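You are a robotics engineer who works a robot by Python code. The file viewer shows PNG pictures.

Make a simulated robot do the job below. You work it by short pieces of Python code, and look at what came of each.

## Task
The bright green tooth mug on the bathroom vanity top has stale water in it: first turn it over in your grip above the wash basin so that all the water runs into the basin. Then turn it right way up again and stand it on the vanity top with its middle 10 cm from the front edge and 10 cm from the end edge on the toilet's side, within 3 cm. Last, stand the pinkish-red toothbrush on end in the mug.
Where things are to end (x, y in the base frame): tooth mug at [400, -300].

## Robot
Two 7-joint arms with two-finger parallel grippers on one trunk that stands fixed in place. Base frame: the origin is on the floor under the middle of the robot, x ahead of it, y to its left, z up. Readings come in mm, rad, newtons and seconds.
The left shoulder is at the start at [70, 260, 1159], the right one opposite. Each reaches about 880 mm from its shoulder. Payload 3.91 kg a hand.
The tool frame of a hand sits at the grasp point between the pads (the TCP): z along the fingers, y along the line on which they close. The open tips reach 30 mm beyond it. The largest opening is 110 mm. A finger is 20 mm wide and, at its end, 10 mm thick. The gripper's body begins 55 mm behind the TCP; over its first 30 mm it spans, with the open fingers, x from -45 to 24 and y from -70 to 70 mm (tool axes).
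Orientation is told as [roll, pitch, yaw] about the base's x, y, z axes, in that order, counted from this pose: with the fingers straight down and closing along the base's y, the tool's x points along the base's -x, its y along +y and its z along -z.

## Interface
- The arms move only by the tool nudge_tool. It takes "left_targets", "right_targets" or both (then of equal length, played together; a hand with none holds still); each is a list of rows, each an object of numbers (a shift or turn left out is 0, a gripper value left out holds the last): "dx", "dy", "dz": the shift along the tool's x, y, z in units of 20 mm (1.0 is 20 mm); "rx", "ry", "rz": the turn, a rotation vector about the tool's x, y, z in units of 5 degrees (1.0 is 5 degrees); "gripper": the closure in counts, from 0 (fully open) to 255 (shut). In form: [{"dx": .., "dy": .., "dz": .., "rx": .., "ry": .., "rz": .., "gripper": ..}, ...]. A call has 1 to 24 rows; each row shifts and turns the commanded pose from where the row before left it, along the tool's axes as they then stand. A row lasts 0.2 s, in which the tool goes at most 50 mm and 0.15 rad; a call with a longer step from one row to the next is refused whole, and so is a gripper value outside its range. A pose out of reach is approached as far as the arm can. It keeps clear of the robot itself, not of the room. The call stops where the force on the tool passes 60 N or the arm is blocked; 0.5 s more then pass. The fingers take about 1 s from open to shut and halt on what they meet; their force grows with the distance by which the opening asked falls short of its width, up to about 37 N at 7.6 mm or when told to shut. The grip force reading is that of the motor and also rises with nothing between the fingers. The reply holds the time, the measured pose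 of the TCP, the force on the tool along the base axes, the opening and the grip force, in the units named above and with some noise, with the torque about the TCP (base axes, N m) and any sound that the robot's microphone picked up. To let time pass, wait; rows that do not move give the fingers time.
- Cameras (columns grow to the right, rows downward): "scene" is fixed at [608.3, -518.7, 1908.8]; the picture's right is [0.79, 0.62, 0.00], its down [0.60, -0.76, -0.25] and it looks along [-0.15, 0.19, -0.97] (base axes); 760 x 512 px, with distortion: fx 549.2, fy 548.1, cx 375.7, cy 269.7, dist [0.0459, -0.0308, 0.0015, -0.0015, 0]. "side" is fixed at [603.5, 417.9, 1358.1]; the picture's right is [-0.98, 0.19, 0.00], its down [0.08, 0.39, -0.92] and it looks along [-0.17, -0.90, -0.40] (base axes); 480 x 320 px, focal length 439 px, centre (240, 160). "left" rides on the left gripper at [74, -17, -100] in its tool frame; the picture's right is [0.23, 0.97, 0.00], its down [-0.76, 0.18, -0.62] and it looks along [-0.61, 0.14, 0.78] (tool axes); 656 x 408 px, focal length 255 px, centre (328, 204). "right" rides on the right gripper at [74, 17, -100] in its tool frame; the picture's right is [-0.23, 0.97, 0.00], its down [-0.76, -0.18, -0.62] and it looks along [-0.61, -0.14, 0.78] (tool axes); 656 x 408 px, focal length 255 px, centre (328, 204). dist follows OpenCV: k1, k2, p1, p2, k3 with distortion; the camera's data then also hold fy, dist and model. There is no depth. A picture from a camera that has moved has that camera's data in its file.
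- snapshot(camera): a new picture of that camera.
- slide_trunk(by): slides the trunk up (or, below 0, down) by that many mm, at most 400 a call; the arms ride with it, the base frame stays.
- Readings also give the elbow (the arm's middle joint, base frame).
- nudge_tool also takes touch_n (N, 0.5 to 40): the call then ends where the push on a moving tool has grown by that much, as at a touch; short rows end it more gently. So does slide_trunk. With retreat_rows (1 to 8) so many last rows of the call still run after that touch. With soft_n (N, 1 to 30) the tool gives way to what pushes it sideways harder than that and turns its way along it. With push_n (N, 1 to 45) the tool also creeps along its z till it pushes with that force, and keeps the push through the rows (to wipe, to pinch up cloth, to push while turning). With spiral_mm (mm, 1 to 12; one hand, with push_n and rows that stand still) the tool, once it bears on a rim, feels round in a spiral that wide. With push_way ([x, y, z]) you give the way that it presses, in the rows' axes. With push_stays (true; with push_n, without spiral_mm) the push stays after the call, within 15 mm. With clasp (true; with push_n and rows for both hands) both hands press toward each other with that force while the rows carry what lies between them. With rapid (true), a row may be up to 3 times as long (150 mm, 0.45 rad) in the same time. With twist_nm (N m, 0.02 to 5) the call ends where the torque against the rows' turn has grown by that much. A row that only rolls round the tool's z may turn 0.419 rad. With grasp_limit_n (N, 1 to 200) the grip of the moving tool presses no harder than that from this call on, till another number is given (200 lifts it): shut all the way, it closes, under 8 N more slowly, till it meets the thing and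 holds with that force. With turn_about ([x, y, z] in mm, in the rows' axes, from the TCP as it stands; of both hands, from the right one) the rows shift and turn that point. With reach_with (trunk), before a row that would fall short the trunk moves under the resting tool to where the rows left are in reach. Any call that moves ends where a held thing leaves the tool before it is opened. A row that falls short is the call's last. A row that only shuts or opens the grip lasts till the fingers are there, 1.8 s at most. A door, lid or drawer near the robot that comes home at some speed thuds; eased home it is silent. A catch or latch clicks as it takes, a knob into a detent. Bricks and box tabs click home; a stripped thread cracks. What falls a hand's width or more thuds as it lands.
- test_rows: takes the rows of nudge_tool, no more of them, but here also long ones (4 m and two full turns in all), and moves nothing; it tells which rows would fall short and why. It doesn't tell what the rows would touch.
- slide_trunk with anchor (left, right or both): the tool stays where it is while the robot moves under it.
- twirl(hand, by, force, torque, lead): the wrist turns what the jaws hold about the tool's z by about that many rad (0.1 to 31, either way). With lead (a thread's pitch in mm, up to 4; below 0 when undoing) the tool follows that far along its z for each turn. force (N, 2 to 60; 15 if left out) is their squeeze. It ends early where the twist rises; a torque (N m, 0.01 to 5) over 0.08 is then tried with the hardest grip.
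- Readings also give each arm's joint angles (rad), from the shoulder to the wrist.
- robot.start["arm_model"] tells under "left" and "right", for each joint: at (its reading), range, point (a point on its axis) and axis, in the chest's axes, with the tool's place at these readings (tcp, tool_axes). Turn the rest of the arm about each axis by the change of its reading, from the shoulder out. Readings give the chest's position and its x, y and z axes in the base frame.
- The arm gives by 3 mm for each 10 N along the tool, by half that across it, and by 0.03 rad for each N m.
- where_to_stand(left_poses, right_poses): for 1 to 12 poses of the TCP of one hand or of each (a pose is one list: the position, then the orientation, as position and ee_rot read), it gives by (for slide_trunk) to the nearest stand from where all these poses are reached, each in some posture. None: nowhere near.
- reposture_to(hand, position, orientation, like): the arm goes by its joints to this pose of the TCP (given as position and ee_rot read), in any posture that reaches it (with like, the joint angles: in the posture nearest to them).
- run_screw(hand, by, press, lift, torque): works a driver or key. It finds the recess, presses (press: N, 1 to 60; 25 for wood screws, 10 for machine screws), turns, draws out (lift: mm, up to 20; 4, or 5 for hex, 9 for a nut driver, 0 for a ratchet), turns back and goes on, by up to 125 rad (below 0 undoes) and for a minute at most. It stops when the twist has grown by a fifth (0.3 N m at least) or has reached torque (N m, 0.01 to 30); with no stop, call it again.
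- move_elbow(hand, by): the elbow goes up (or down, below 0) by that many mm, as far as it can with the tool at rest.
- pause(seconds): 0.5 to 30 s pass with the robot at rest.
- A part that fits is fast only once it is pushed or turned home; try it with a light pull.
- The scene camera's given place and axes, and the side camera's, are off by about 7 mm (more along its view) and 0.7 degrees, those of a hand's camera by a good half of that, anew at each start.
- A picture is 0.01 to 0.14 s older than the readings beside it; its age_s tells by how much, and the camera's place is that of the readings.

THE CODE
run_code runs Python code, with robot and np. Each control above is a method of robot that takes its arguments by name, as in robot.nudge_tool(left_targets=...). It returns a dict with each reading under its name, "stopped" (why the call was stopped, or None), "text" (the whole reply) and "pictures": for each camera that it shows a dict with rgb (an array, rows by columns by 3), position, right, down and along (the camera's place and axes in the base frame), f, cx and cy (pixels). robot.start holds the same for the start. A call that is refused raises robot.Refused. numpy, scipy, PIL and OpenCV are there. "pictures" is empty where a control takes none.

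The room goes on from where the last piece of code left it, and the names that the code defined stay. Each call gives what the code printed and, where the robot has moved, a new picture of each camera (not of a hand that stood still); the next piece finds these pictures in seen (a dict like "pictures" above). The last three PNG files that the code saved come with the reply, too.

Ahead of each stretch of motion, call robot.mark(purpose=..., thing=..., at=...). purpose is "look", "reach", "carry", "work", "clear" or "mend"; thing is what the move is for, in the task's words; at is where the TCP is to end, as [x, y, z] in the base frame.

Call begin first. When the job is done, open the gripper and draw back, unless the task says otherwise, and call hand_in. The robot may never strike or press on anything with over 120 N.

Request:
begin()

```text
The code runs in /workdir/runs/start0.
time_s: 0.0
left_position: [382.0, -60.7, 1294.6]
left_ee_rot: [0.001, -0.001, 0.0]
left_force: [-0.4, 0.1, 0.2]
left_moment: [-0.04, 0.0, 0.01]
left_finger_gap: 109.9
left_finger_force: 0.0
left_joint angles: [2.845, -0.195, -2.098, 1.401, -0.833, 1.353, -2.913]
left_elbow: [192.5, 160.3, 1502.8]
right_position: [383.9, -481.0, 1154.0]
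right_ee_rot: [-0.001, 0.0, 0.001]
right_force: [0.2, 0.6, -0.2]
right_moment: [-0.01, -0.03, 0.0]
right_finger_gap: 110.0
right_finger_force: 0.1
right_joint angles: [-0.134, 2.349, 0.284, 1.946, -1.311, 0.738, 2.218]
right_elbow: [134.1, -521.0, 1426.6]
trunk travel left (down, up): [-669.0, 271.0]
chest position: [-0.0, 0.1, 1159.5]
chest axes: [[1.0, 0.0, -0.0001], [0.0, 1.0, 0.0003], [0.0001, -0.0003, 1.0]]
at 0 s; pictures: scene, right, left, side
```

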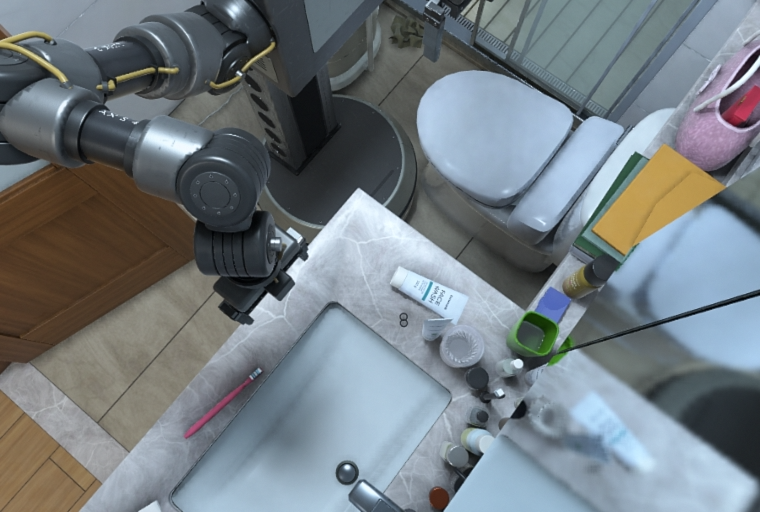

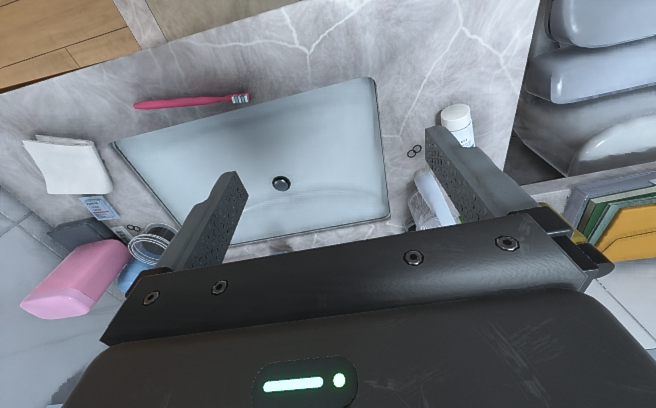

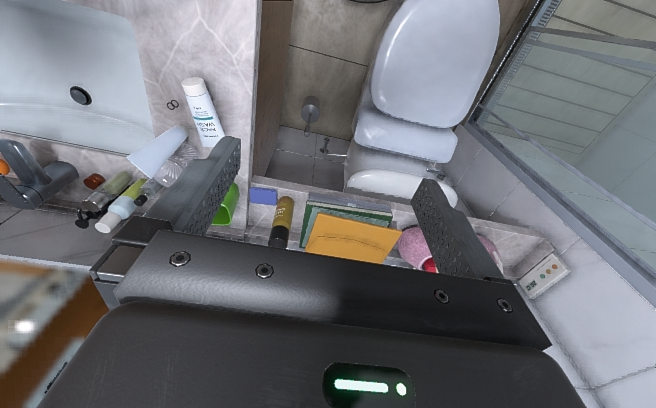

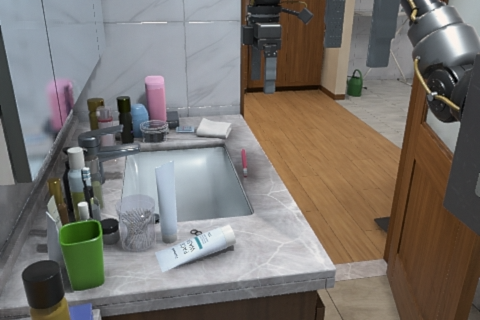

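```python
import numpy as np, cv2
from PIL import Image
S=robot.start
print(S.keys())
for k,p in S['pictures'].items():
    print(k,{a:(b if a!='rgb' else b.shape) for a,b in p.items()})
print(S['arm_model'])
def crop(p,box,sc,name):
    im=Image.fromarray(p['rgb']).crop(box); im=im.resize((int(im.width*sc),int(im.height*sc)),Image.BICUBIC); im.save(name)
P=S['pictures']
crop(P['scene'],(380,230,620,470),4.5,'a.png')
crop(P['side'],(10,130,250,320),5,'b.png')
crop(P['left'],(80,60,320,270),4.5,'c.png')
```

```text
dict_keys(['stopped', 'text', 'time_s', 'left_position', 'left_ee_rot', 'left_force', 'left_moment', 'left_finger_gap', 'left_finger_force', 'left_joint angles', 'left_elbow', 'right_position', 'right_ee_rot', 'right_force', 'right_moment', 'right_finger_gap', 'right_finger_force', 'right_joint angles', 'right_elbow', 'trunk travel left (down, up)', 'chest position', 'chest axes', 'pictures', 'arm_model'])
scene {'position': array([ 608.3, -518.7, 1908.8]), 'right': array([0.7863, 0.6179, 0.    ]), 'down': array([ 0.5989, -0.7621, -0.2462]), 'along': array([-0.1521,  0.1936, -0.9692]), 'f': 549.2, 'cx': 375.7, 'cy': 269.7, 'fy': 548.1, 'dist': array([ 0.0459, -0.0308,  0.0015, -0.0015,  0.    ]), 'model': 'radial', 'age_s': 0.051, 'rgb': (512, 760, 3)}
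right {'position': array([ 311.5, -464.1, 1253.8]), 'right': array([0.2282, 0.9736, 0.0013]), 'down': array([ 0.7613, -0.1793,  0.6231]), 'along': array([ 0.6069, -0.1412, -0.7822]), 'f': 254.6, 'cx': 328.0, 'cy': 204.0, 'age_s': 0.026, 'rgb': (408, 656, 3)}
left {'position': array([ 308.8,  -78.2, 1394.8]), 'right': array([-2.261e-01,  9.741e-01,  4.000e-04]), 'down': array([0.7617, 0.1765, 0.6233]), 'along': array([ 0.6072,  0.1413, -0.7819]), 'f': 254.6, 'cx': 328.0, 'cy': 204.0, 'age_s': 0.05, 'rgb': (408, 656, 3)}
side {'position': array([ 603.5,  417.9, 1358.1]), 'right': array([-0.9818,  0.1899,  0.    ]), 'down': array([ 0.0759,  0.3924, -0.9167]), 'along': array([-0.1741, -0.9   , -0.3997]), 'f': 439.3, 'cx': 240.0, 'cy': 160.0, 'age_s': 0.044, 'rgb': (320, 480, 3)}
{'left': {'at': [2.84489, -0.19548, -2.09736, 1.40167, -0.83217, 1.3535, -2.91383], 'range': [[-1.15192, 2.96706], [-0.40143, 2.56563], [-2.56563, 2.56563], [0.03491, 2.51327], [-1.46608, 1.46608], [-2.00713, 2.00713], [-3.00197, 3.00197]], 'point': [[69.9, 188.1, 0.0], [69.9, 260.4, 0.0], [102.4, 238.4, 106.5], [191.7, 160.7, 345.5], [308.2, -42.4, 342.1], [381.9, -59.5, 325.4], [381.9, -59.5, 270.4]], 'axis': [[0.0, -1.0, 0.0003], [-0.9563, 0.0001, 0.2923], [-0.2867, 0.1941, -0.9381], [0.8554, 0.4929, -0.1594], [-0.21, 0.0485, -0.9765], [0.2258, 0.9742, -0.0002], [-0.0001, 0.0002, 1.0]], 'slides': [False, False, False, False, False, False, False], 'tcp': [381.9, -59.5, 135.4], 'tool_axes': [[-1.0, 0.0, -0.0001], [0.0, 1.0, -0.0002], [0.0001, -0.0002, -1.0]]}, 'right': {'at': [-0.13387, 2.35009, 0.28501, 1.94604, -1.31057, 0.73915, 2.21779], 'range': [[-1.15192, 2.96706], [-0.40143, 2.56563], [-2.56563, 2.56563], [0.03491, 2.51327], [-1.46608, 1.46608], [-2.00713, 2.00713], [-3.00197, 3.00197]], 'point':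 [[69.9, -187.5, 0.1], [69.9, -259.9, 0.1], [80.5, -340.6, 79.2], [135.7, -522.9, 265.9], [352.6, -438.0, 242.7], [384.1, -479.7, 185.5], [384.2, -479.7, 130.5]], 'axis': [[0.0, -1.0, 0.0003], [-0.9911, 0.0, 0.1334], [0.0937, -0.7113, 0.6966], [-0.1876, 0.6746, 0.714], [0.4455, -0.5894, 0.6739], [0.7977, 0.6031, 0.0001], [0.0003, -0.0003, -1.0]], 'slides': [False, False, False, False, False, False, False], 'tcp': [384.2, -479.7, -4.5], 'tool_axes': [[-1.0, -0.0003, -0.0003], [-0.0003, 1.0, -0.0003], [0.0003, -0.0003, -1.0]]}}
at 0 s; pictures: a.png, b.png, c.png
```

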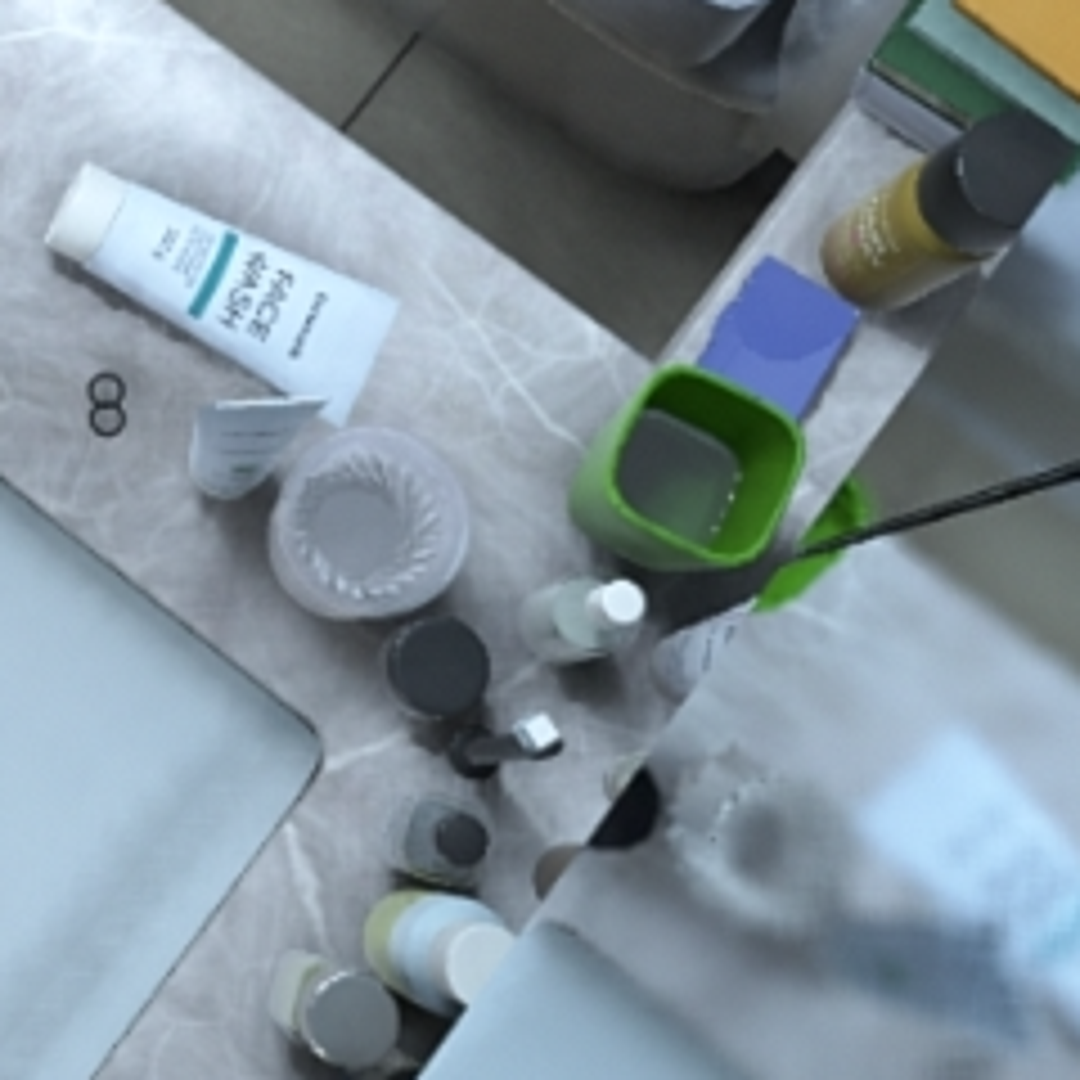

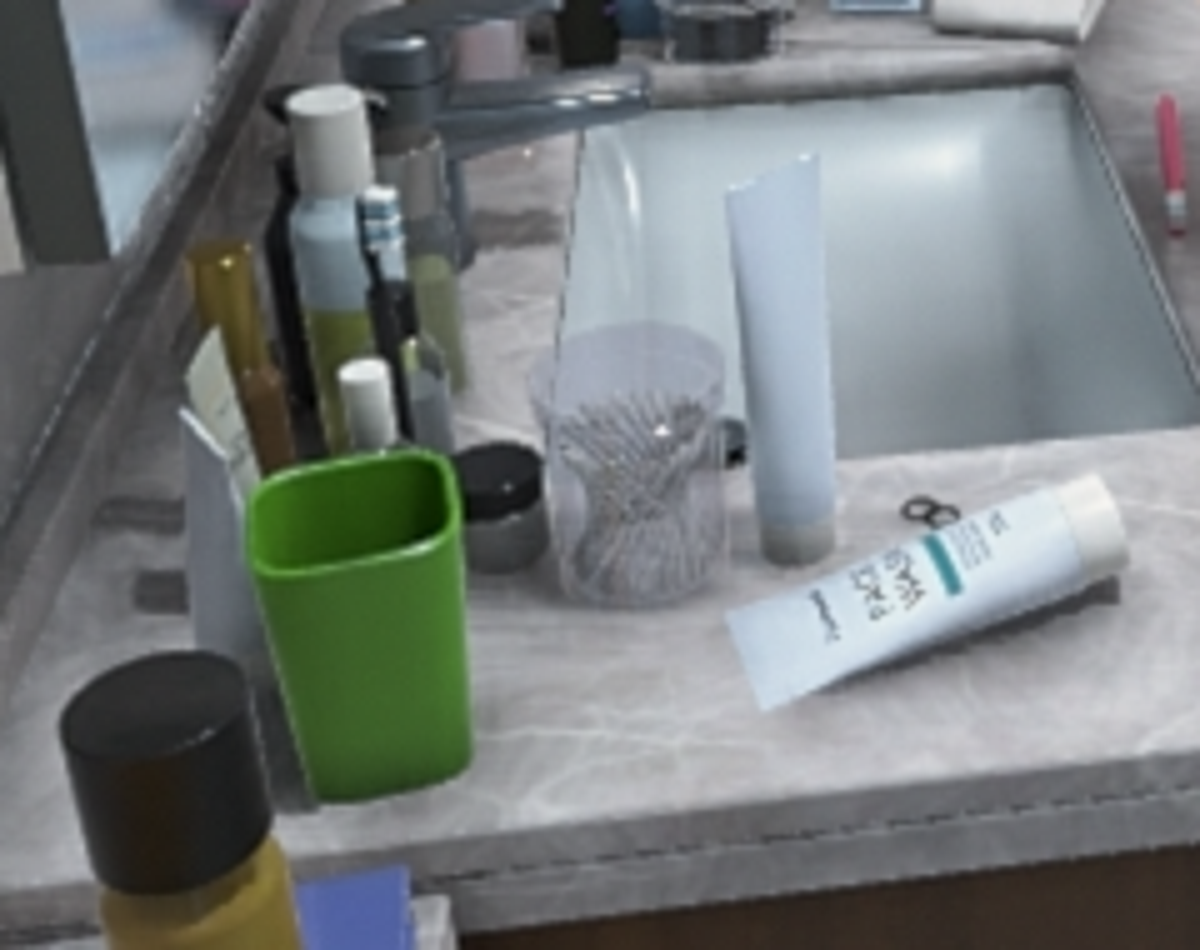

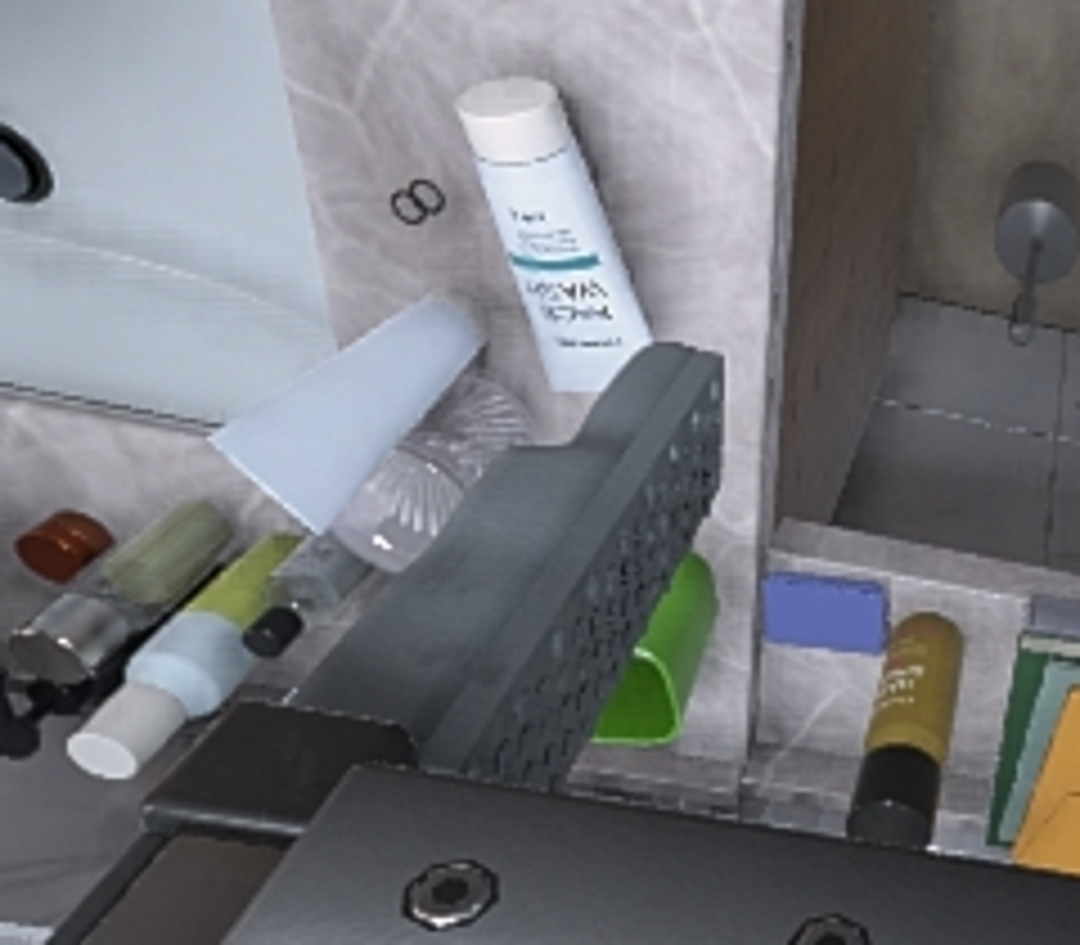

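```python
def ray(p,u,v):
    f=p['f']; fy=p.get('fy',f)
    if 'dist' in p and p['dist'] is not None:
        K=np.array([[f,0,p['cx']],[0,fy,p['cy']],[0,0,1.]])
        x,y=cv2.undistortPoints(np.array([[[u,v]]],float),K,np.array(p['dist'],float))[0,0]
    else: x,y=(u-p['cx'])/f,(v-p['cy'])/fy
    d=np.array(p['right'])*x+np.array(p['down'])*y+np.array(p['along'])
    return np.array(p['position'],float),d/np.linalg.norm(d)
def onz(p,u,v,z):
    o,d=ray(p,u,v); return o+d*(z-o[2])/d[2]
def proj(p,X):
    X=np.atleast_2d(np.array(X,float))-np.array(p['position'])
    c=np.stack([X@p['right'],X@p['down'],X@p['along']],1)
    f=p['f']; fy=p.get('fy',f)
    K=np.array([[f,0,p['cx']],[0,fy,p['cy']],[0,0,1.]])
    return cv2.projectPoints(c,np.zeros(3),np.zeros(3),K,np.array(p.get('dist',np.zeros(5)),float))[0][:,0]
def tri(*obs):
    A=np.zeros((3,3));b=np.zeros(3);R=[]
    for p,u,v in obs:
        o,d=ray(p,u,v);M=np.eye(3)-np.outer(d,d);A+=M;b+=M@o;R.append((o,M))
    X=np.linalg.solve(A,b)
    return X.round(1),[round(float(np.linalg.norm(M@(X-o))),1) for o,M in R]
crop(P['scene'],(0,0,760,512),2,'a.png')
crop(P['side'],(0,0,480,320),3,'b.png')
crop(P['right'],(0,0,656,408),2.4,'c.png')
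```

```text
at 0 s; pictures: a.png, b.png, c.png
```

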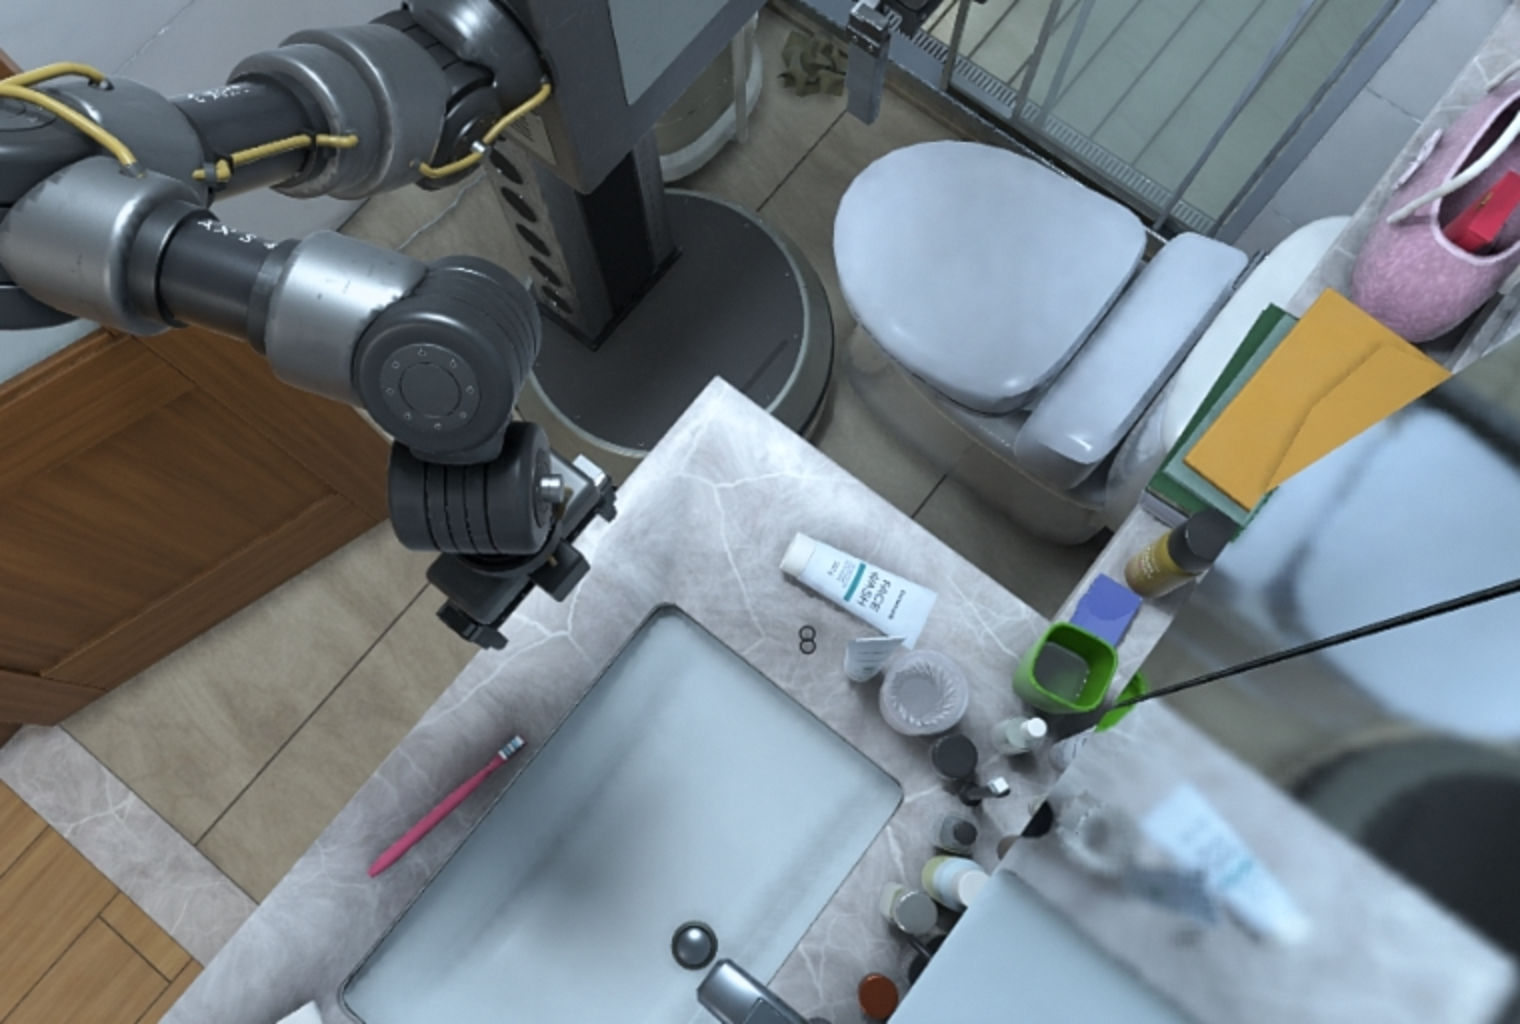

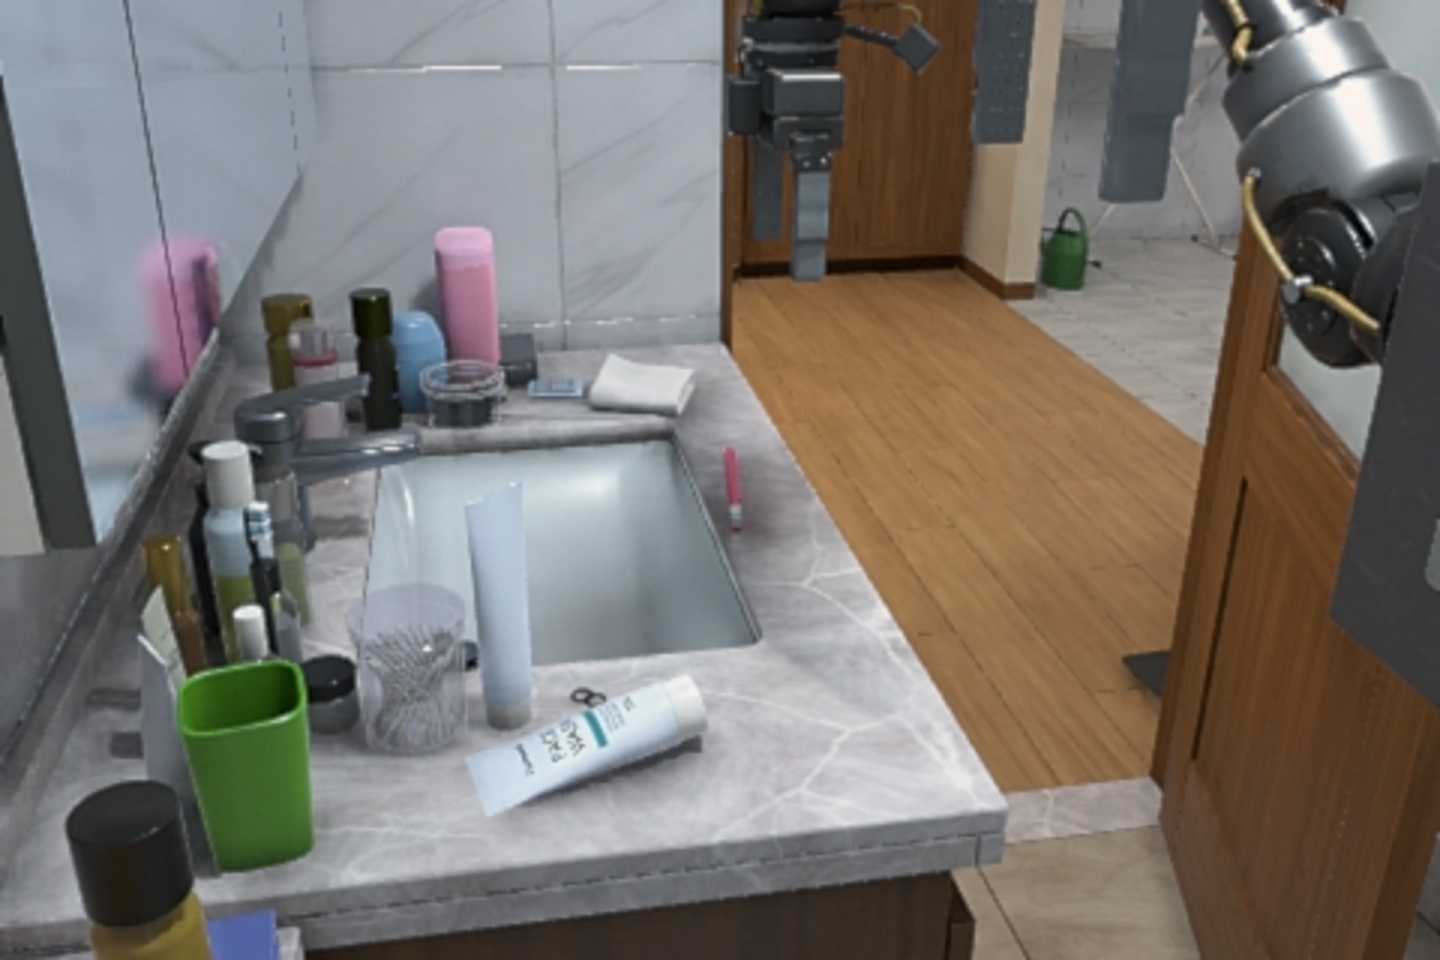

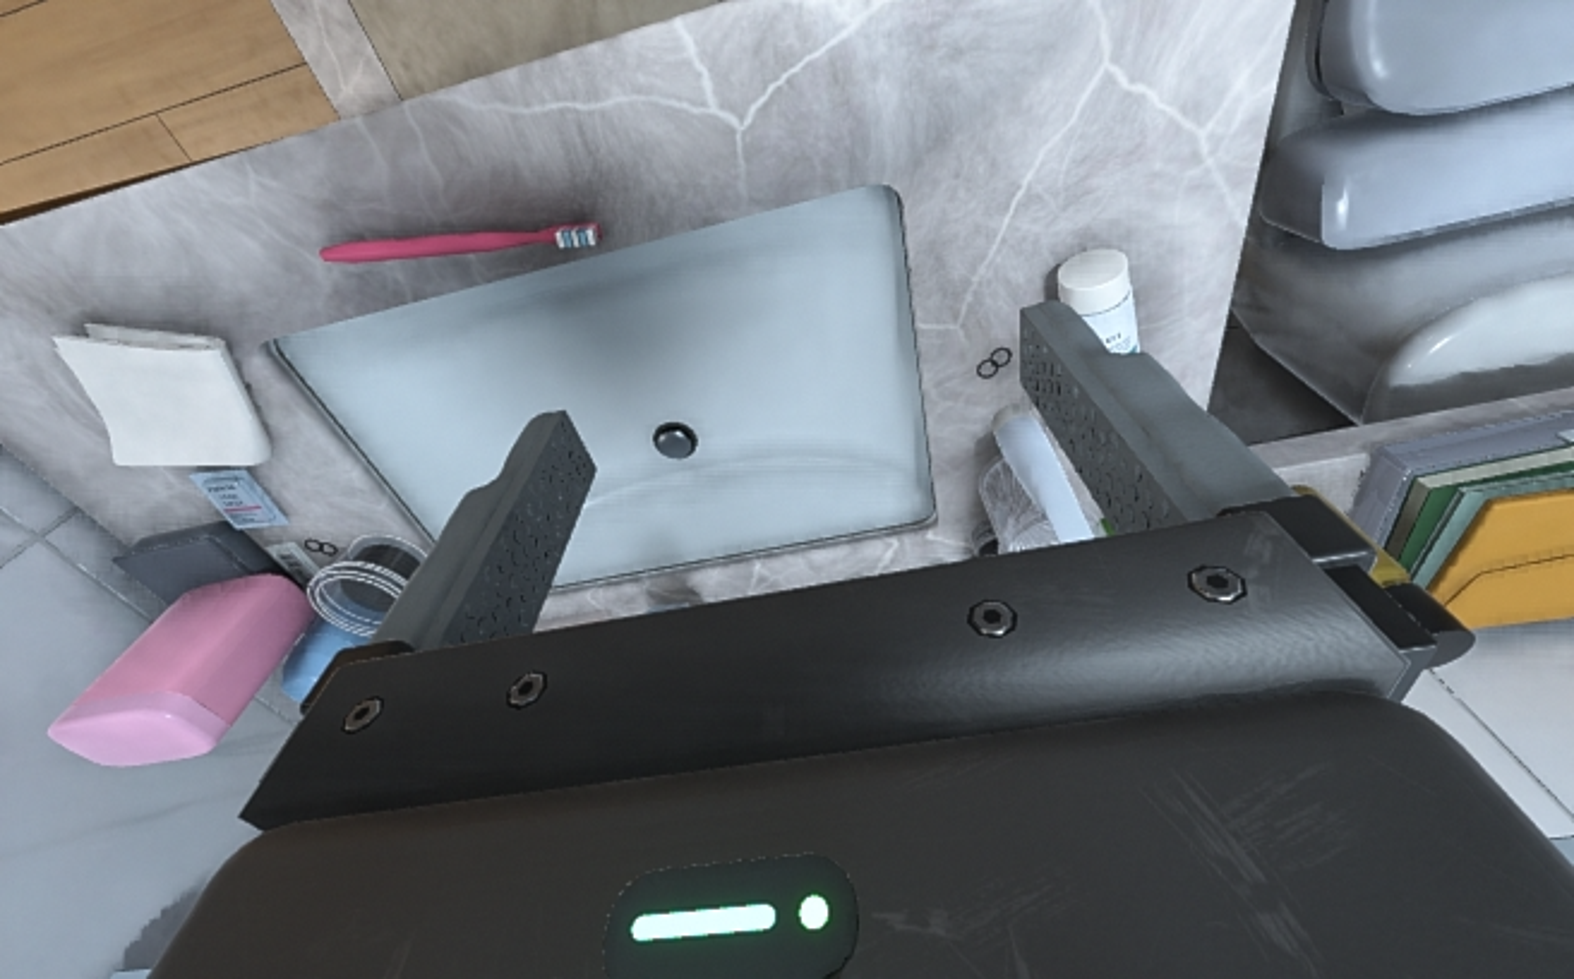

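```python
sc,sd,L,R=P['scene'],P['side'],P['left'],P['right']
def SC(u,v): return (sc,u/2,v/2)
def SD(u,v): return (sd,u/3,v/3)
def RR(u,v): return (R,u/2.4,v/2.4)
def SCc(u,v): return (sc,380+u/4.5,230+v/4.5)
def SDc(u,v): return (sd,10+u/5,130+v/5)
def Lc(u,v): return (L,80+u/4.5,60+v/4.5)
print('corner',tri(SC(717,376),SD(1005,802)))
print('rings',tri(SCc(107,404),SDc(930,512),Lc(418,202),RR(994,362)))
print('rings LR',tri(Lc(418,202),RR(994,362)),tri(SCc(107,404),SDc(930,512)))
print('vein',tri(SC(572,628),SD(808,583),RR(741,127)))
print('vein2',tri(SC(716,486),RR(1106,64)))
print('drain',tri(SC(694,944),RR(675,439),(L,80.5,95.5)))
print('brush tail',tri(SC(371,875),SD(730,449),RR(320,255)))
print('brush head',tri(SC(523,738),SD(736,530),RR(601,234)))
print('tube top1',tri(SCc(328,402),SDc(728,188),Lc(318,533)))
print('tube top2',tri(SCc(212,405),SDc(817,154),Lc(209,438)))
print('white cap bottle',tri(SCc(480,960),SDc(326,98),Lc(103,755)))
print('small white',tri(SCc(621,601),SDc(364,370)))
print('e brush',tri(SCc(540,731),SDc(380,190)))
print('swab top',tri(SCc(372,522),SDc(628,368)))
print('mug top',tri(SCc(702,466),SDc(353,513)))
print('gold bottle top',tri(SCc(1020,168),SDc(155,705)))
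print('faucet tip',tri(SC(712,975),SD(420,440)))
```

```text
corner (array([ 308.5, -194.3,  857.7]), [0.1, 0.1])
rings (array([ 546. , -358. ,  852.9]), [5.1, 4.2, 4.0, 7.0])
rings LR (array([ 551.9, -361.1,  837.7]), [0.7, 0.7]) (array([ 547.1, -354.2,  860.3]), [0.7, 0.7])
vein (array([ 358.6, -492.7,  858. ]), [8.1, 3.5, 8.6])
vein2 (array([ 377.8, -286.1,  827.9]), [5.9, 5.9])
drain (array([ 637.7, -656.1,  710.6]), [4.5, 6.3, 2.1])
brush tail (array([ 365.4, -770. ,  864.8]), [3.5, 2.2, 3.9])
brush head (array([ 393.8, -596.3,  860.4]), [3.6, 1.4, 4.4])
tube top1 (array([ 617.1, -328.1, 1021. ]), [2.6, 3.5, 4.1])
tube top2 (array([ 583.4, -356.7, 1020.4]), [3.8, 2.6, 3.7])
white cap bottle (array([ 773.2, -451.3, 1017.9]), [1.1, 4.9, 5.5])
small white (array([ 749.4, -311.9,  971.9]), [0.7, 0.7])
e brush (array([ 746.2, -376.2, 1013.6]), [0.8, 0.8])
swab top (array([ 660.4, -341. ,  947.2]), [1.0, 1.0])
mug top (array([ 747.3, -245.9,  953.5]), [0.9, 0.9])
gold bottle top (array([770.9, -89.9, 996.8]), [1.4, 1.4])
faucet tip (array([ 657.1, -634.6,  948.4]), [1.7, 1.7])
at 0 s; pictures: none, as the robot has not moved
```

```python
def avg(cam,n=6):
    ims=[]
    for i in range(n):
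        p=robot.snapshot(camera=cam)['pictures'][cam]; ims.append(p['rgb'].astype(float))
    p=dict(p); p['rgb']=np.mean(ims,0).round().astype(np.uint8); return p
P0={c:avg(c,4) for c in ['scene','side','left','right']}
from PIL import ImageDraw
def gcrop(p,box,s,name=None,step=10,pts=None):
    im=Image.fromarray(p['rgb']).crop(box); im=im.resize((int(im.width*s),int(im.height*s)),Image.BICUBIC)
    d=ImageDraw.Draw(im)
    for u in range((box[0]//step+1)*step,box[2],step):
        d.line([((u-box[0])*s,0),((u-box[0])*s,8)],fill='yellow'); d.text(((u-box[0])*s-8,10),str(u),fill='yellow')
    for v in range((box[1]//step+1)*step,box[3],step):
        d.line([(0,(v-box[1])*s),(8,(v-box[1])*s)],fill='yellow'); d.text((10,(v-box[1])*s-5),str(v),fill='yellow')
    if pts is not None:
        for u,v in pts:
            x,y=(u-box[0])*s,(v-box[1])*s; d.ellipse([x-2,y-2,x+2,y+2],fill='red')
    if name: im.save(name)
    return im
from scipy.spatial.transform import Rotation as Rot
R0=np.diag([-1.,1,-1])
def Rof(rpy): return Rot.from_euler('xyz',rpy).as_matrix()@R0
def rpyof(Rm): return Rot.from_matrix(Rm@R0.T).as_euler('xyz')
tips=np.array([[x,y,30] for x in(-10,10) for y in(-65,-55,55,65)])
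TR=np.array(S['right_position'])+tips@Rof(S['right_ee_rot']).T
TL=np.array(S['left_position'])+tips@Rof(S['left_ee_rot']).T
gcrop(P0['side'],(230,0,410,110),8,'a.png',pts=proj(P0['side'],np.vstack([TR,TL])))
gcrop(P0['scene'],(390,0,490,80),10,'b.png',pts=proj(P0['scene'],TL))
gcrop(P0['right'],(180,90,500,250),4.5,'c.png',step=20,pts=proj(P0['right'],TR))
```

```text
at 0 s; pictures: a.png, b.png, c.png
```

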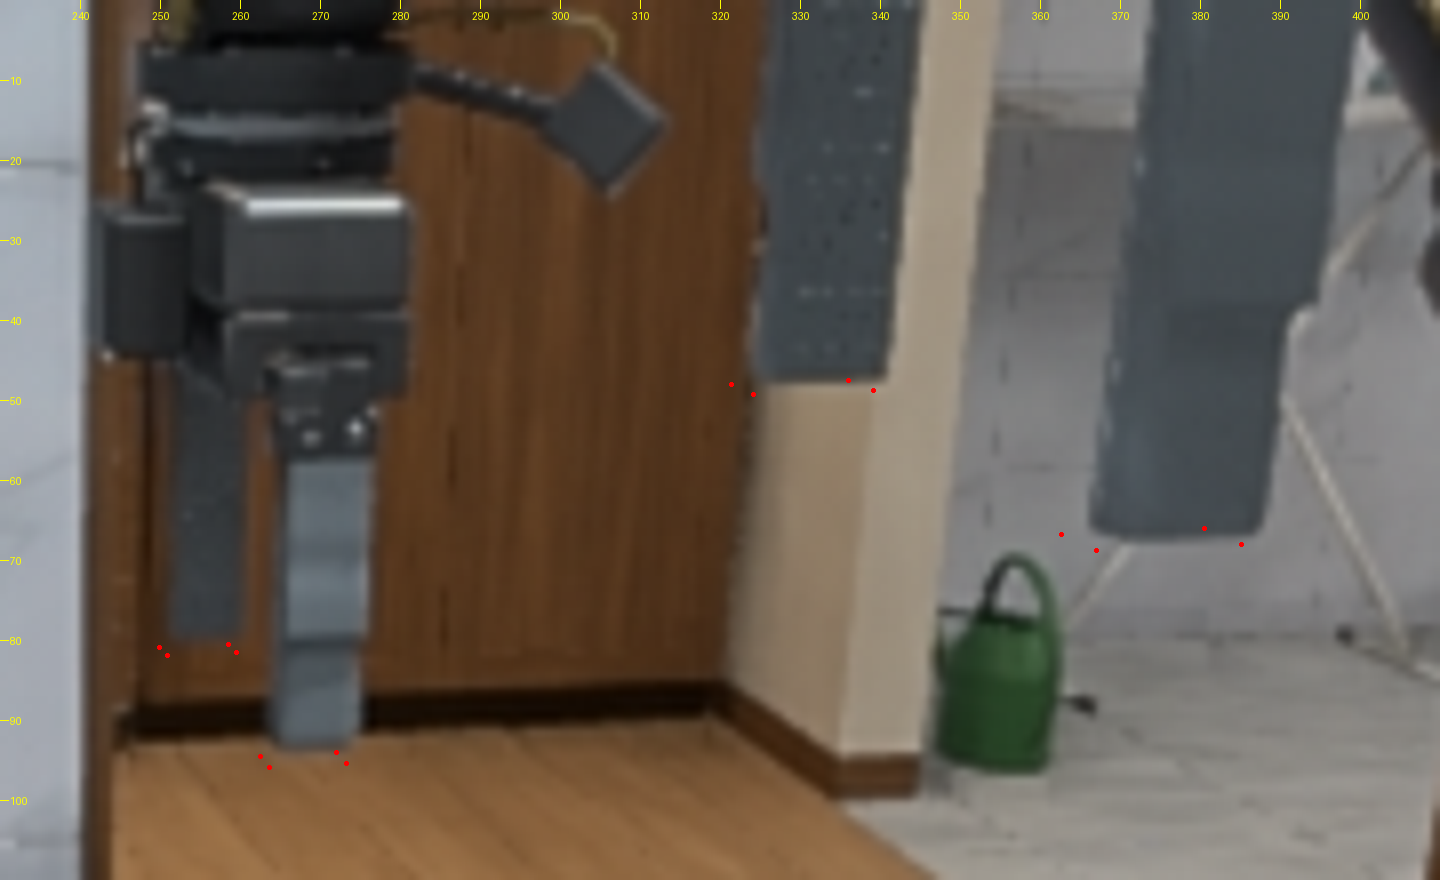

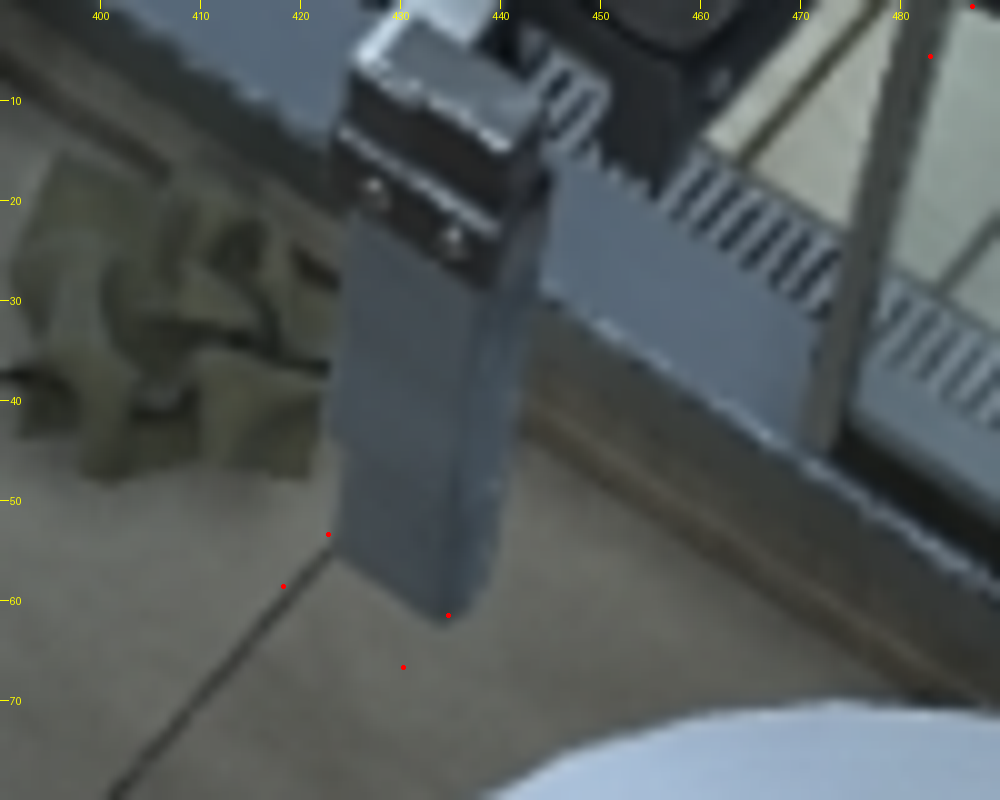

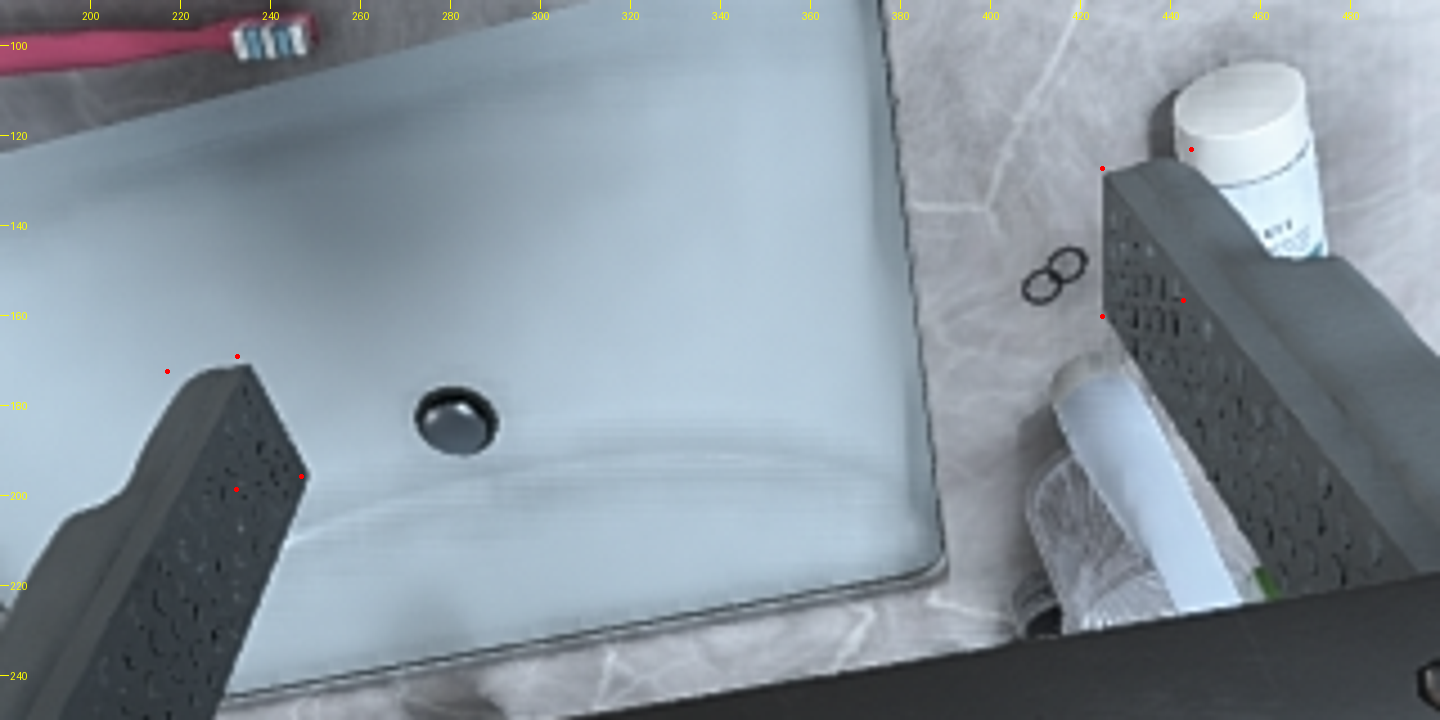

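```python
from scipy.optimize import least_squares
def adj(p,x):
    q=dict(p); M=np.stack([p['right'],p['down'],p['along']],1)
    M2=M@Rot.from_rotvec(x[3:6]).as_matrix()
    q['position']=np.array(p['position'])+M@x[:3]; q['right'],q['down'],q['along']=M2.T; return q
names=['scene','side','left','right']
def nm(o): return [k for k in names if P[k] is o[0]][0]
pts={
'corner':([SC(717,376),SD(1005,800)],'top'),
'rings':([SCc(107,404),SDc(930,512),Lc(418,202),RR(994,362)],'top'),
'vein':([SC(572,628),SD(808,583),RR(741,127)],'top'),
'vein2':([SC(716,486),RR(1106,64)],'top'),
'drain':([SC(694,944),RR(675,439),(L,80.5,95.5)],None),
'tail':([SC(371,875),SD(730,449),RR(320,255)],None),
'head':([SC(523,738),SD(736,530),RR(601,234)],None),
't1':([SCc(328,402),SDc(728,188),Lc(318,533)],None),
't2':([SCc(212,405),SDc(817,154),Lc(209,438)],None),
'wb':([SCc(480,960),SDc(326,98),Lc(103,755)],None),
'sw':([SCc(621,601),SDc(364,370)],None),
'fw1':([SCc(399,300),SDc(763,712)],None),
'fw2':([SCc(345,426),SDc(724,613),Lc(553,390)],None),
'blue':([SCc(770,255),Lc(886,584)],None),
}
known=[('side',(TR[2]+TR[6])/2+[0,3,0],(230+315/8,748/8)),('side',(TR[1]+TR[5])/2-[0,3,0],(230+205/8,640/8)),
('side',(TL[1]+TL[5])/2-[0,2,0],(230+820/8,381/8)),('side',(TL[2]+TL[6])/2+[0,3,0],(230+1175/8,537/8)),
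('scene',TL[1],(390+47.5,60.0)),
('right',TR[5],(180+250/4.5,90+365/4.5)),('right',TR[1],(180+310/4.5,90+476/4.5)),('right',TR[6],(180+1103/4.5,90+174/4.5)),('right',TR[2],(180+1103/4.5,90+311/4.5))]
keys=list(pts)
X0=np.array([tri(*pts[k][0])[0] for k in keys])
def res(x):
    C={n:adj(P[n],x[6*i:6*i+6]) for i,n in enumerate(names)}
    zt=x[24]; X=x[25:].reshape(-1,3); r=[]
    for i,n in enumerate(names):
        s=1 if i<2 else .55
        r+=list(x[6*i:6*i+3]/(np.array([4,4,7])*s))+list(x[6*i+3:6*i+6]/(0.008*s))
    for k,Xk in zip(keys,X):
        for o in pts[k][0]: r+=list((proj(C[nm(o)],Xk)[0]-o[1:])/0.7)
        if pts[k][1]: r.append((Xk[2]-zt)/1.)
    r+=list((X[0,:2]-[300,-200])/2.)
    for n,Xk,uv in known: r+=list((proj(C[n],Xk)[0]-uv)/1.2)
    return np.array(r)
o=least_squares(res,np.r_[np.zeros(24),850,X0.ravel()],x_scale='jac')
np.set_printoptions(suppress=True,precision=3,linewidth=150)
print(o.cost,len(o.fun),o.x[:24].reshape(4,6),o.x[24])
for k,X in zip(keys,o.x[25:].reshape(-1,3)): print(k,X.round(1))
CAL={n:o.x[6*i:6*i+6] for i,n in enumerate(names)}
C={n:adj(P0[n],CAL[n]) for n in names}
def ortho(p,z,xr,yr,s):
    xs=np.arange(xr[0],xr[1],1/s); ys=np.arange(yr[0],yr[1],1/s)
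    XX,YY=np.meshgrid(xs,ys,indexing='ij')
    uv=proj(p,np.stack([XX.ravel(),YY.ravel(),np.full(XX.size,z)],1)).reshape(*XX.shape,2).astype(np.float32)-0.5
    im=Image.fromarray(cv2.remap(p['rgb'],uv[...,0],uv[...,1],cv2.INTER_CUBIC)); d=ImageDraw.Draw(im)
    st=50 if s<3 else 10
    for x in range(int(np.ceil(xr[0]/st)*st),xr[1],st):
        d.text((2,(x-xr[0])*s-5),str(x),fill='yellow')
        for y in range(int(np.ceil(yr[0]/st)*st),yr[1],st):
            a,b=(y-yr[0])*s,(x-xr[0])*s; d.ellipse([a-1,b-1,a+1,b+1],fill='red')
    for y in range(int(np.ceil(yr[0]/st)*st),yr[1],st): d.text(((y-yr[0])*s-12,2),str(y),fill='yellow')
    return im
ortho(C['scene'],o.x[24],(250,900),(-950,-50),1.6).save('a.png')
ortho(C['right'],o.x[24],(250,900),(-950,-50),1.6).save('b.png')
ortho(C['left'],o.x[24],(250,900),(-950,-50),1.6).save('c.png')
```

```text
28.870304187871678 124 [[ 2.508  0.177 -8.515 -0.007 -0.01  -0.004]
 [-1.417 -0.793 -1.061 -0.006 -0.001 -0.009]
 [-0.731  0.592 -5.625 -0.001 -0.002  0.   ]
 [-0.93   0.409 -2.462  0.002  0.     0.007]] 847.6747360120797
corner [ 302.8 -202.5  847.8]
rings [ 546.9 -362.2  847.5]
vein [ 357.8 -499.8  847.9]
vein2 [ 376.8 -297.1  847.5]
drain [ 640.1 -665.9  704. ]
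tail [ 363.7 -787.3  848.2]
head [ 393.4 -605.4  848.6]
t1 [ 619.8 -335.  1014.7]
t2 [ 585.6 -364.7 1014.3]
wb [ 778.2 -459.4 1011.3]
sw [ 752.6 -317.4  961.4]
fw1 [ 619.  -246.1  845.4]
fw2 [ 633.  -306.2  848.2]
blue [ 735.2 -123.7  829.5]
at 0 s; pictures: a.png, b.png, c.png
```

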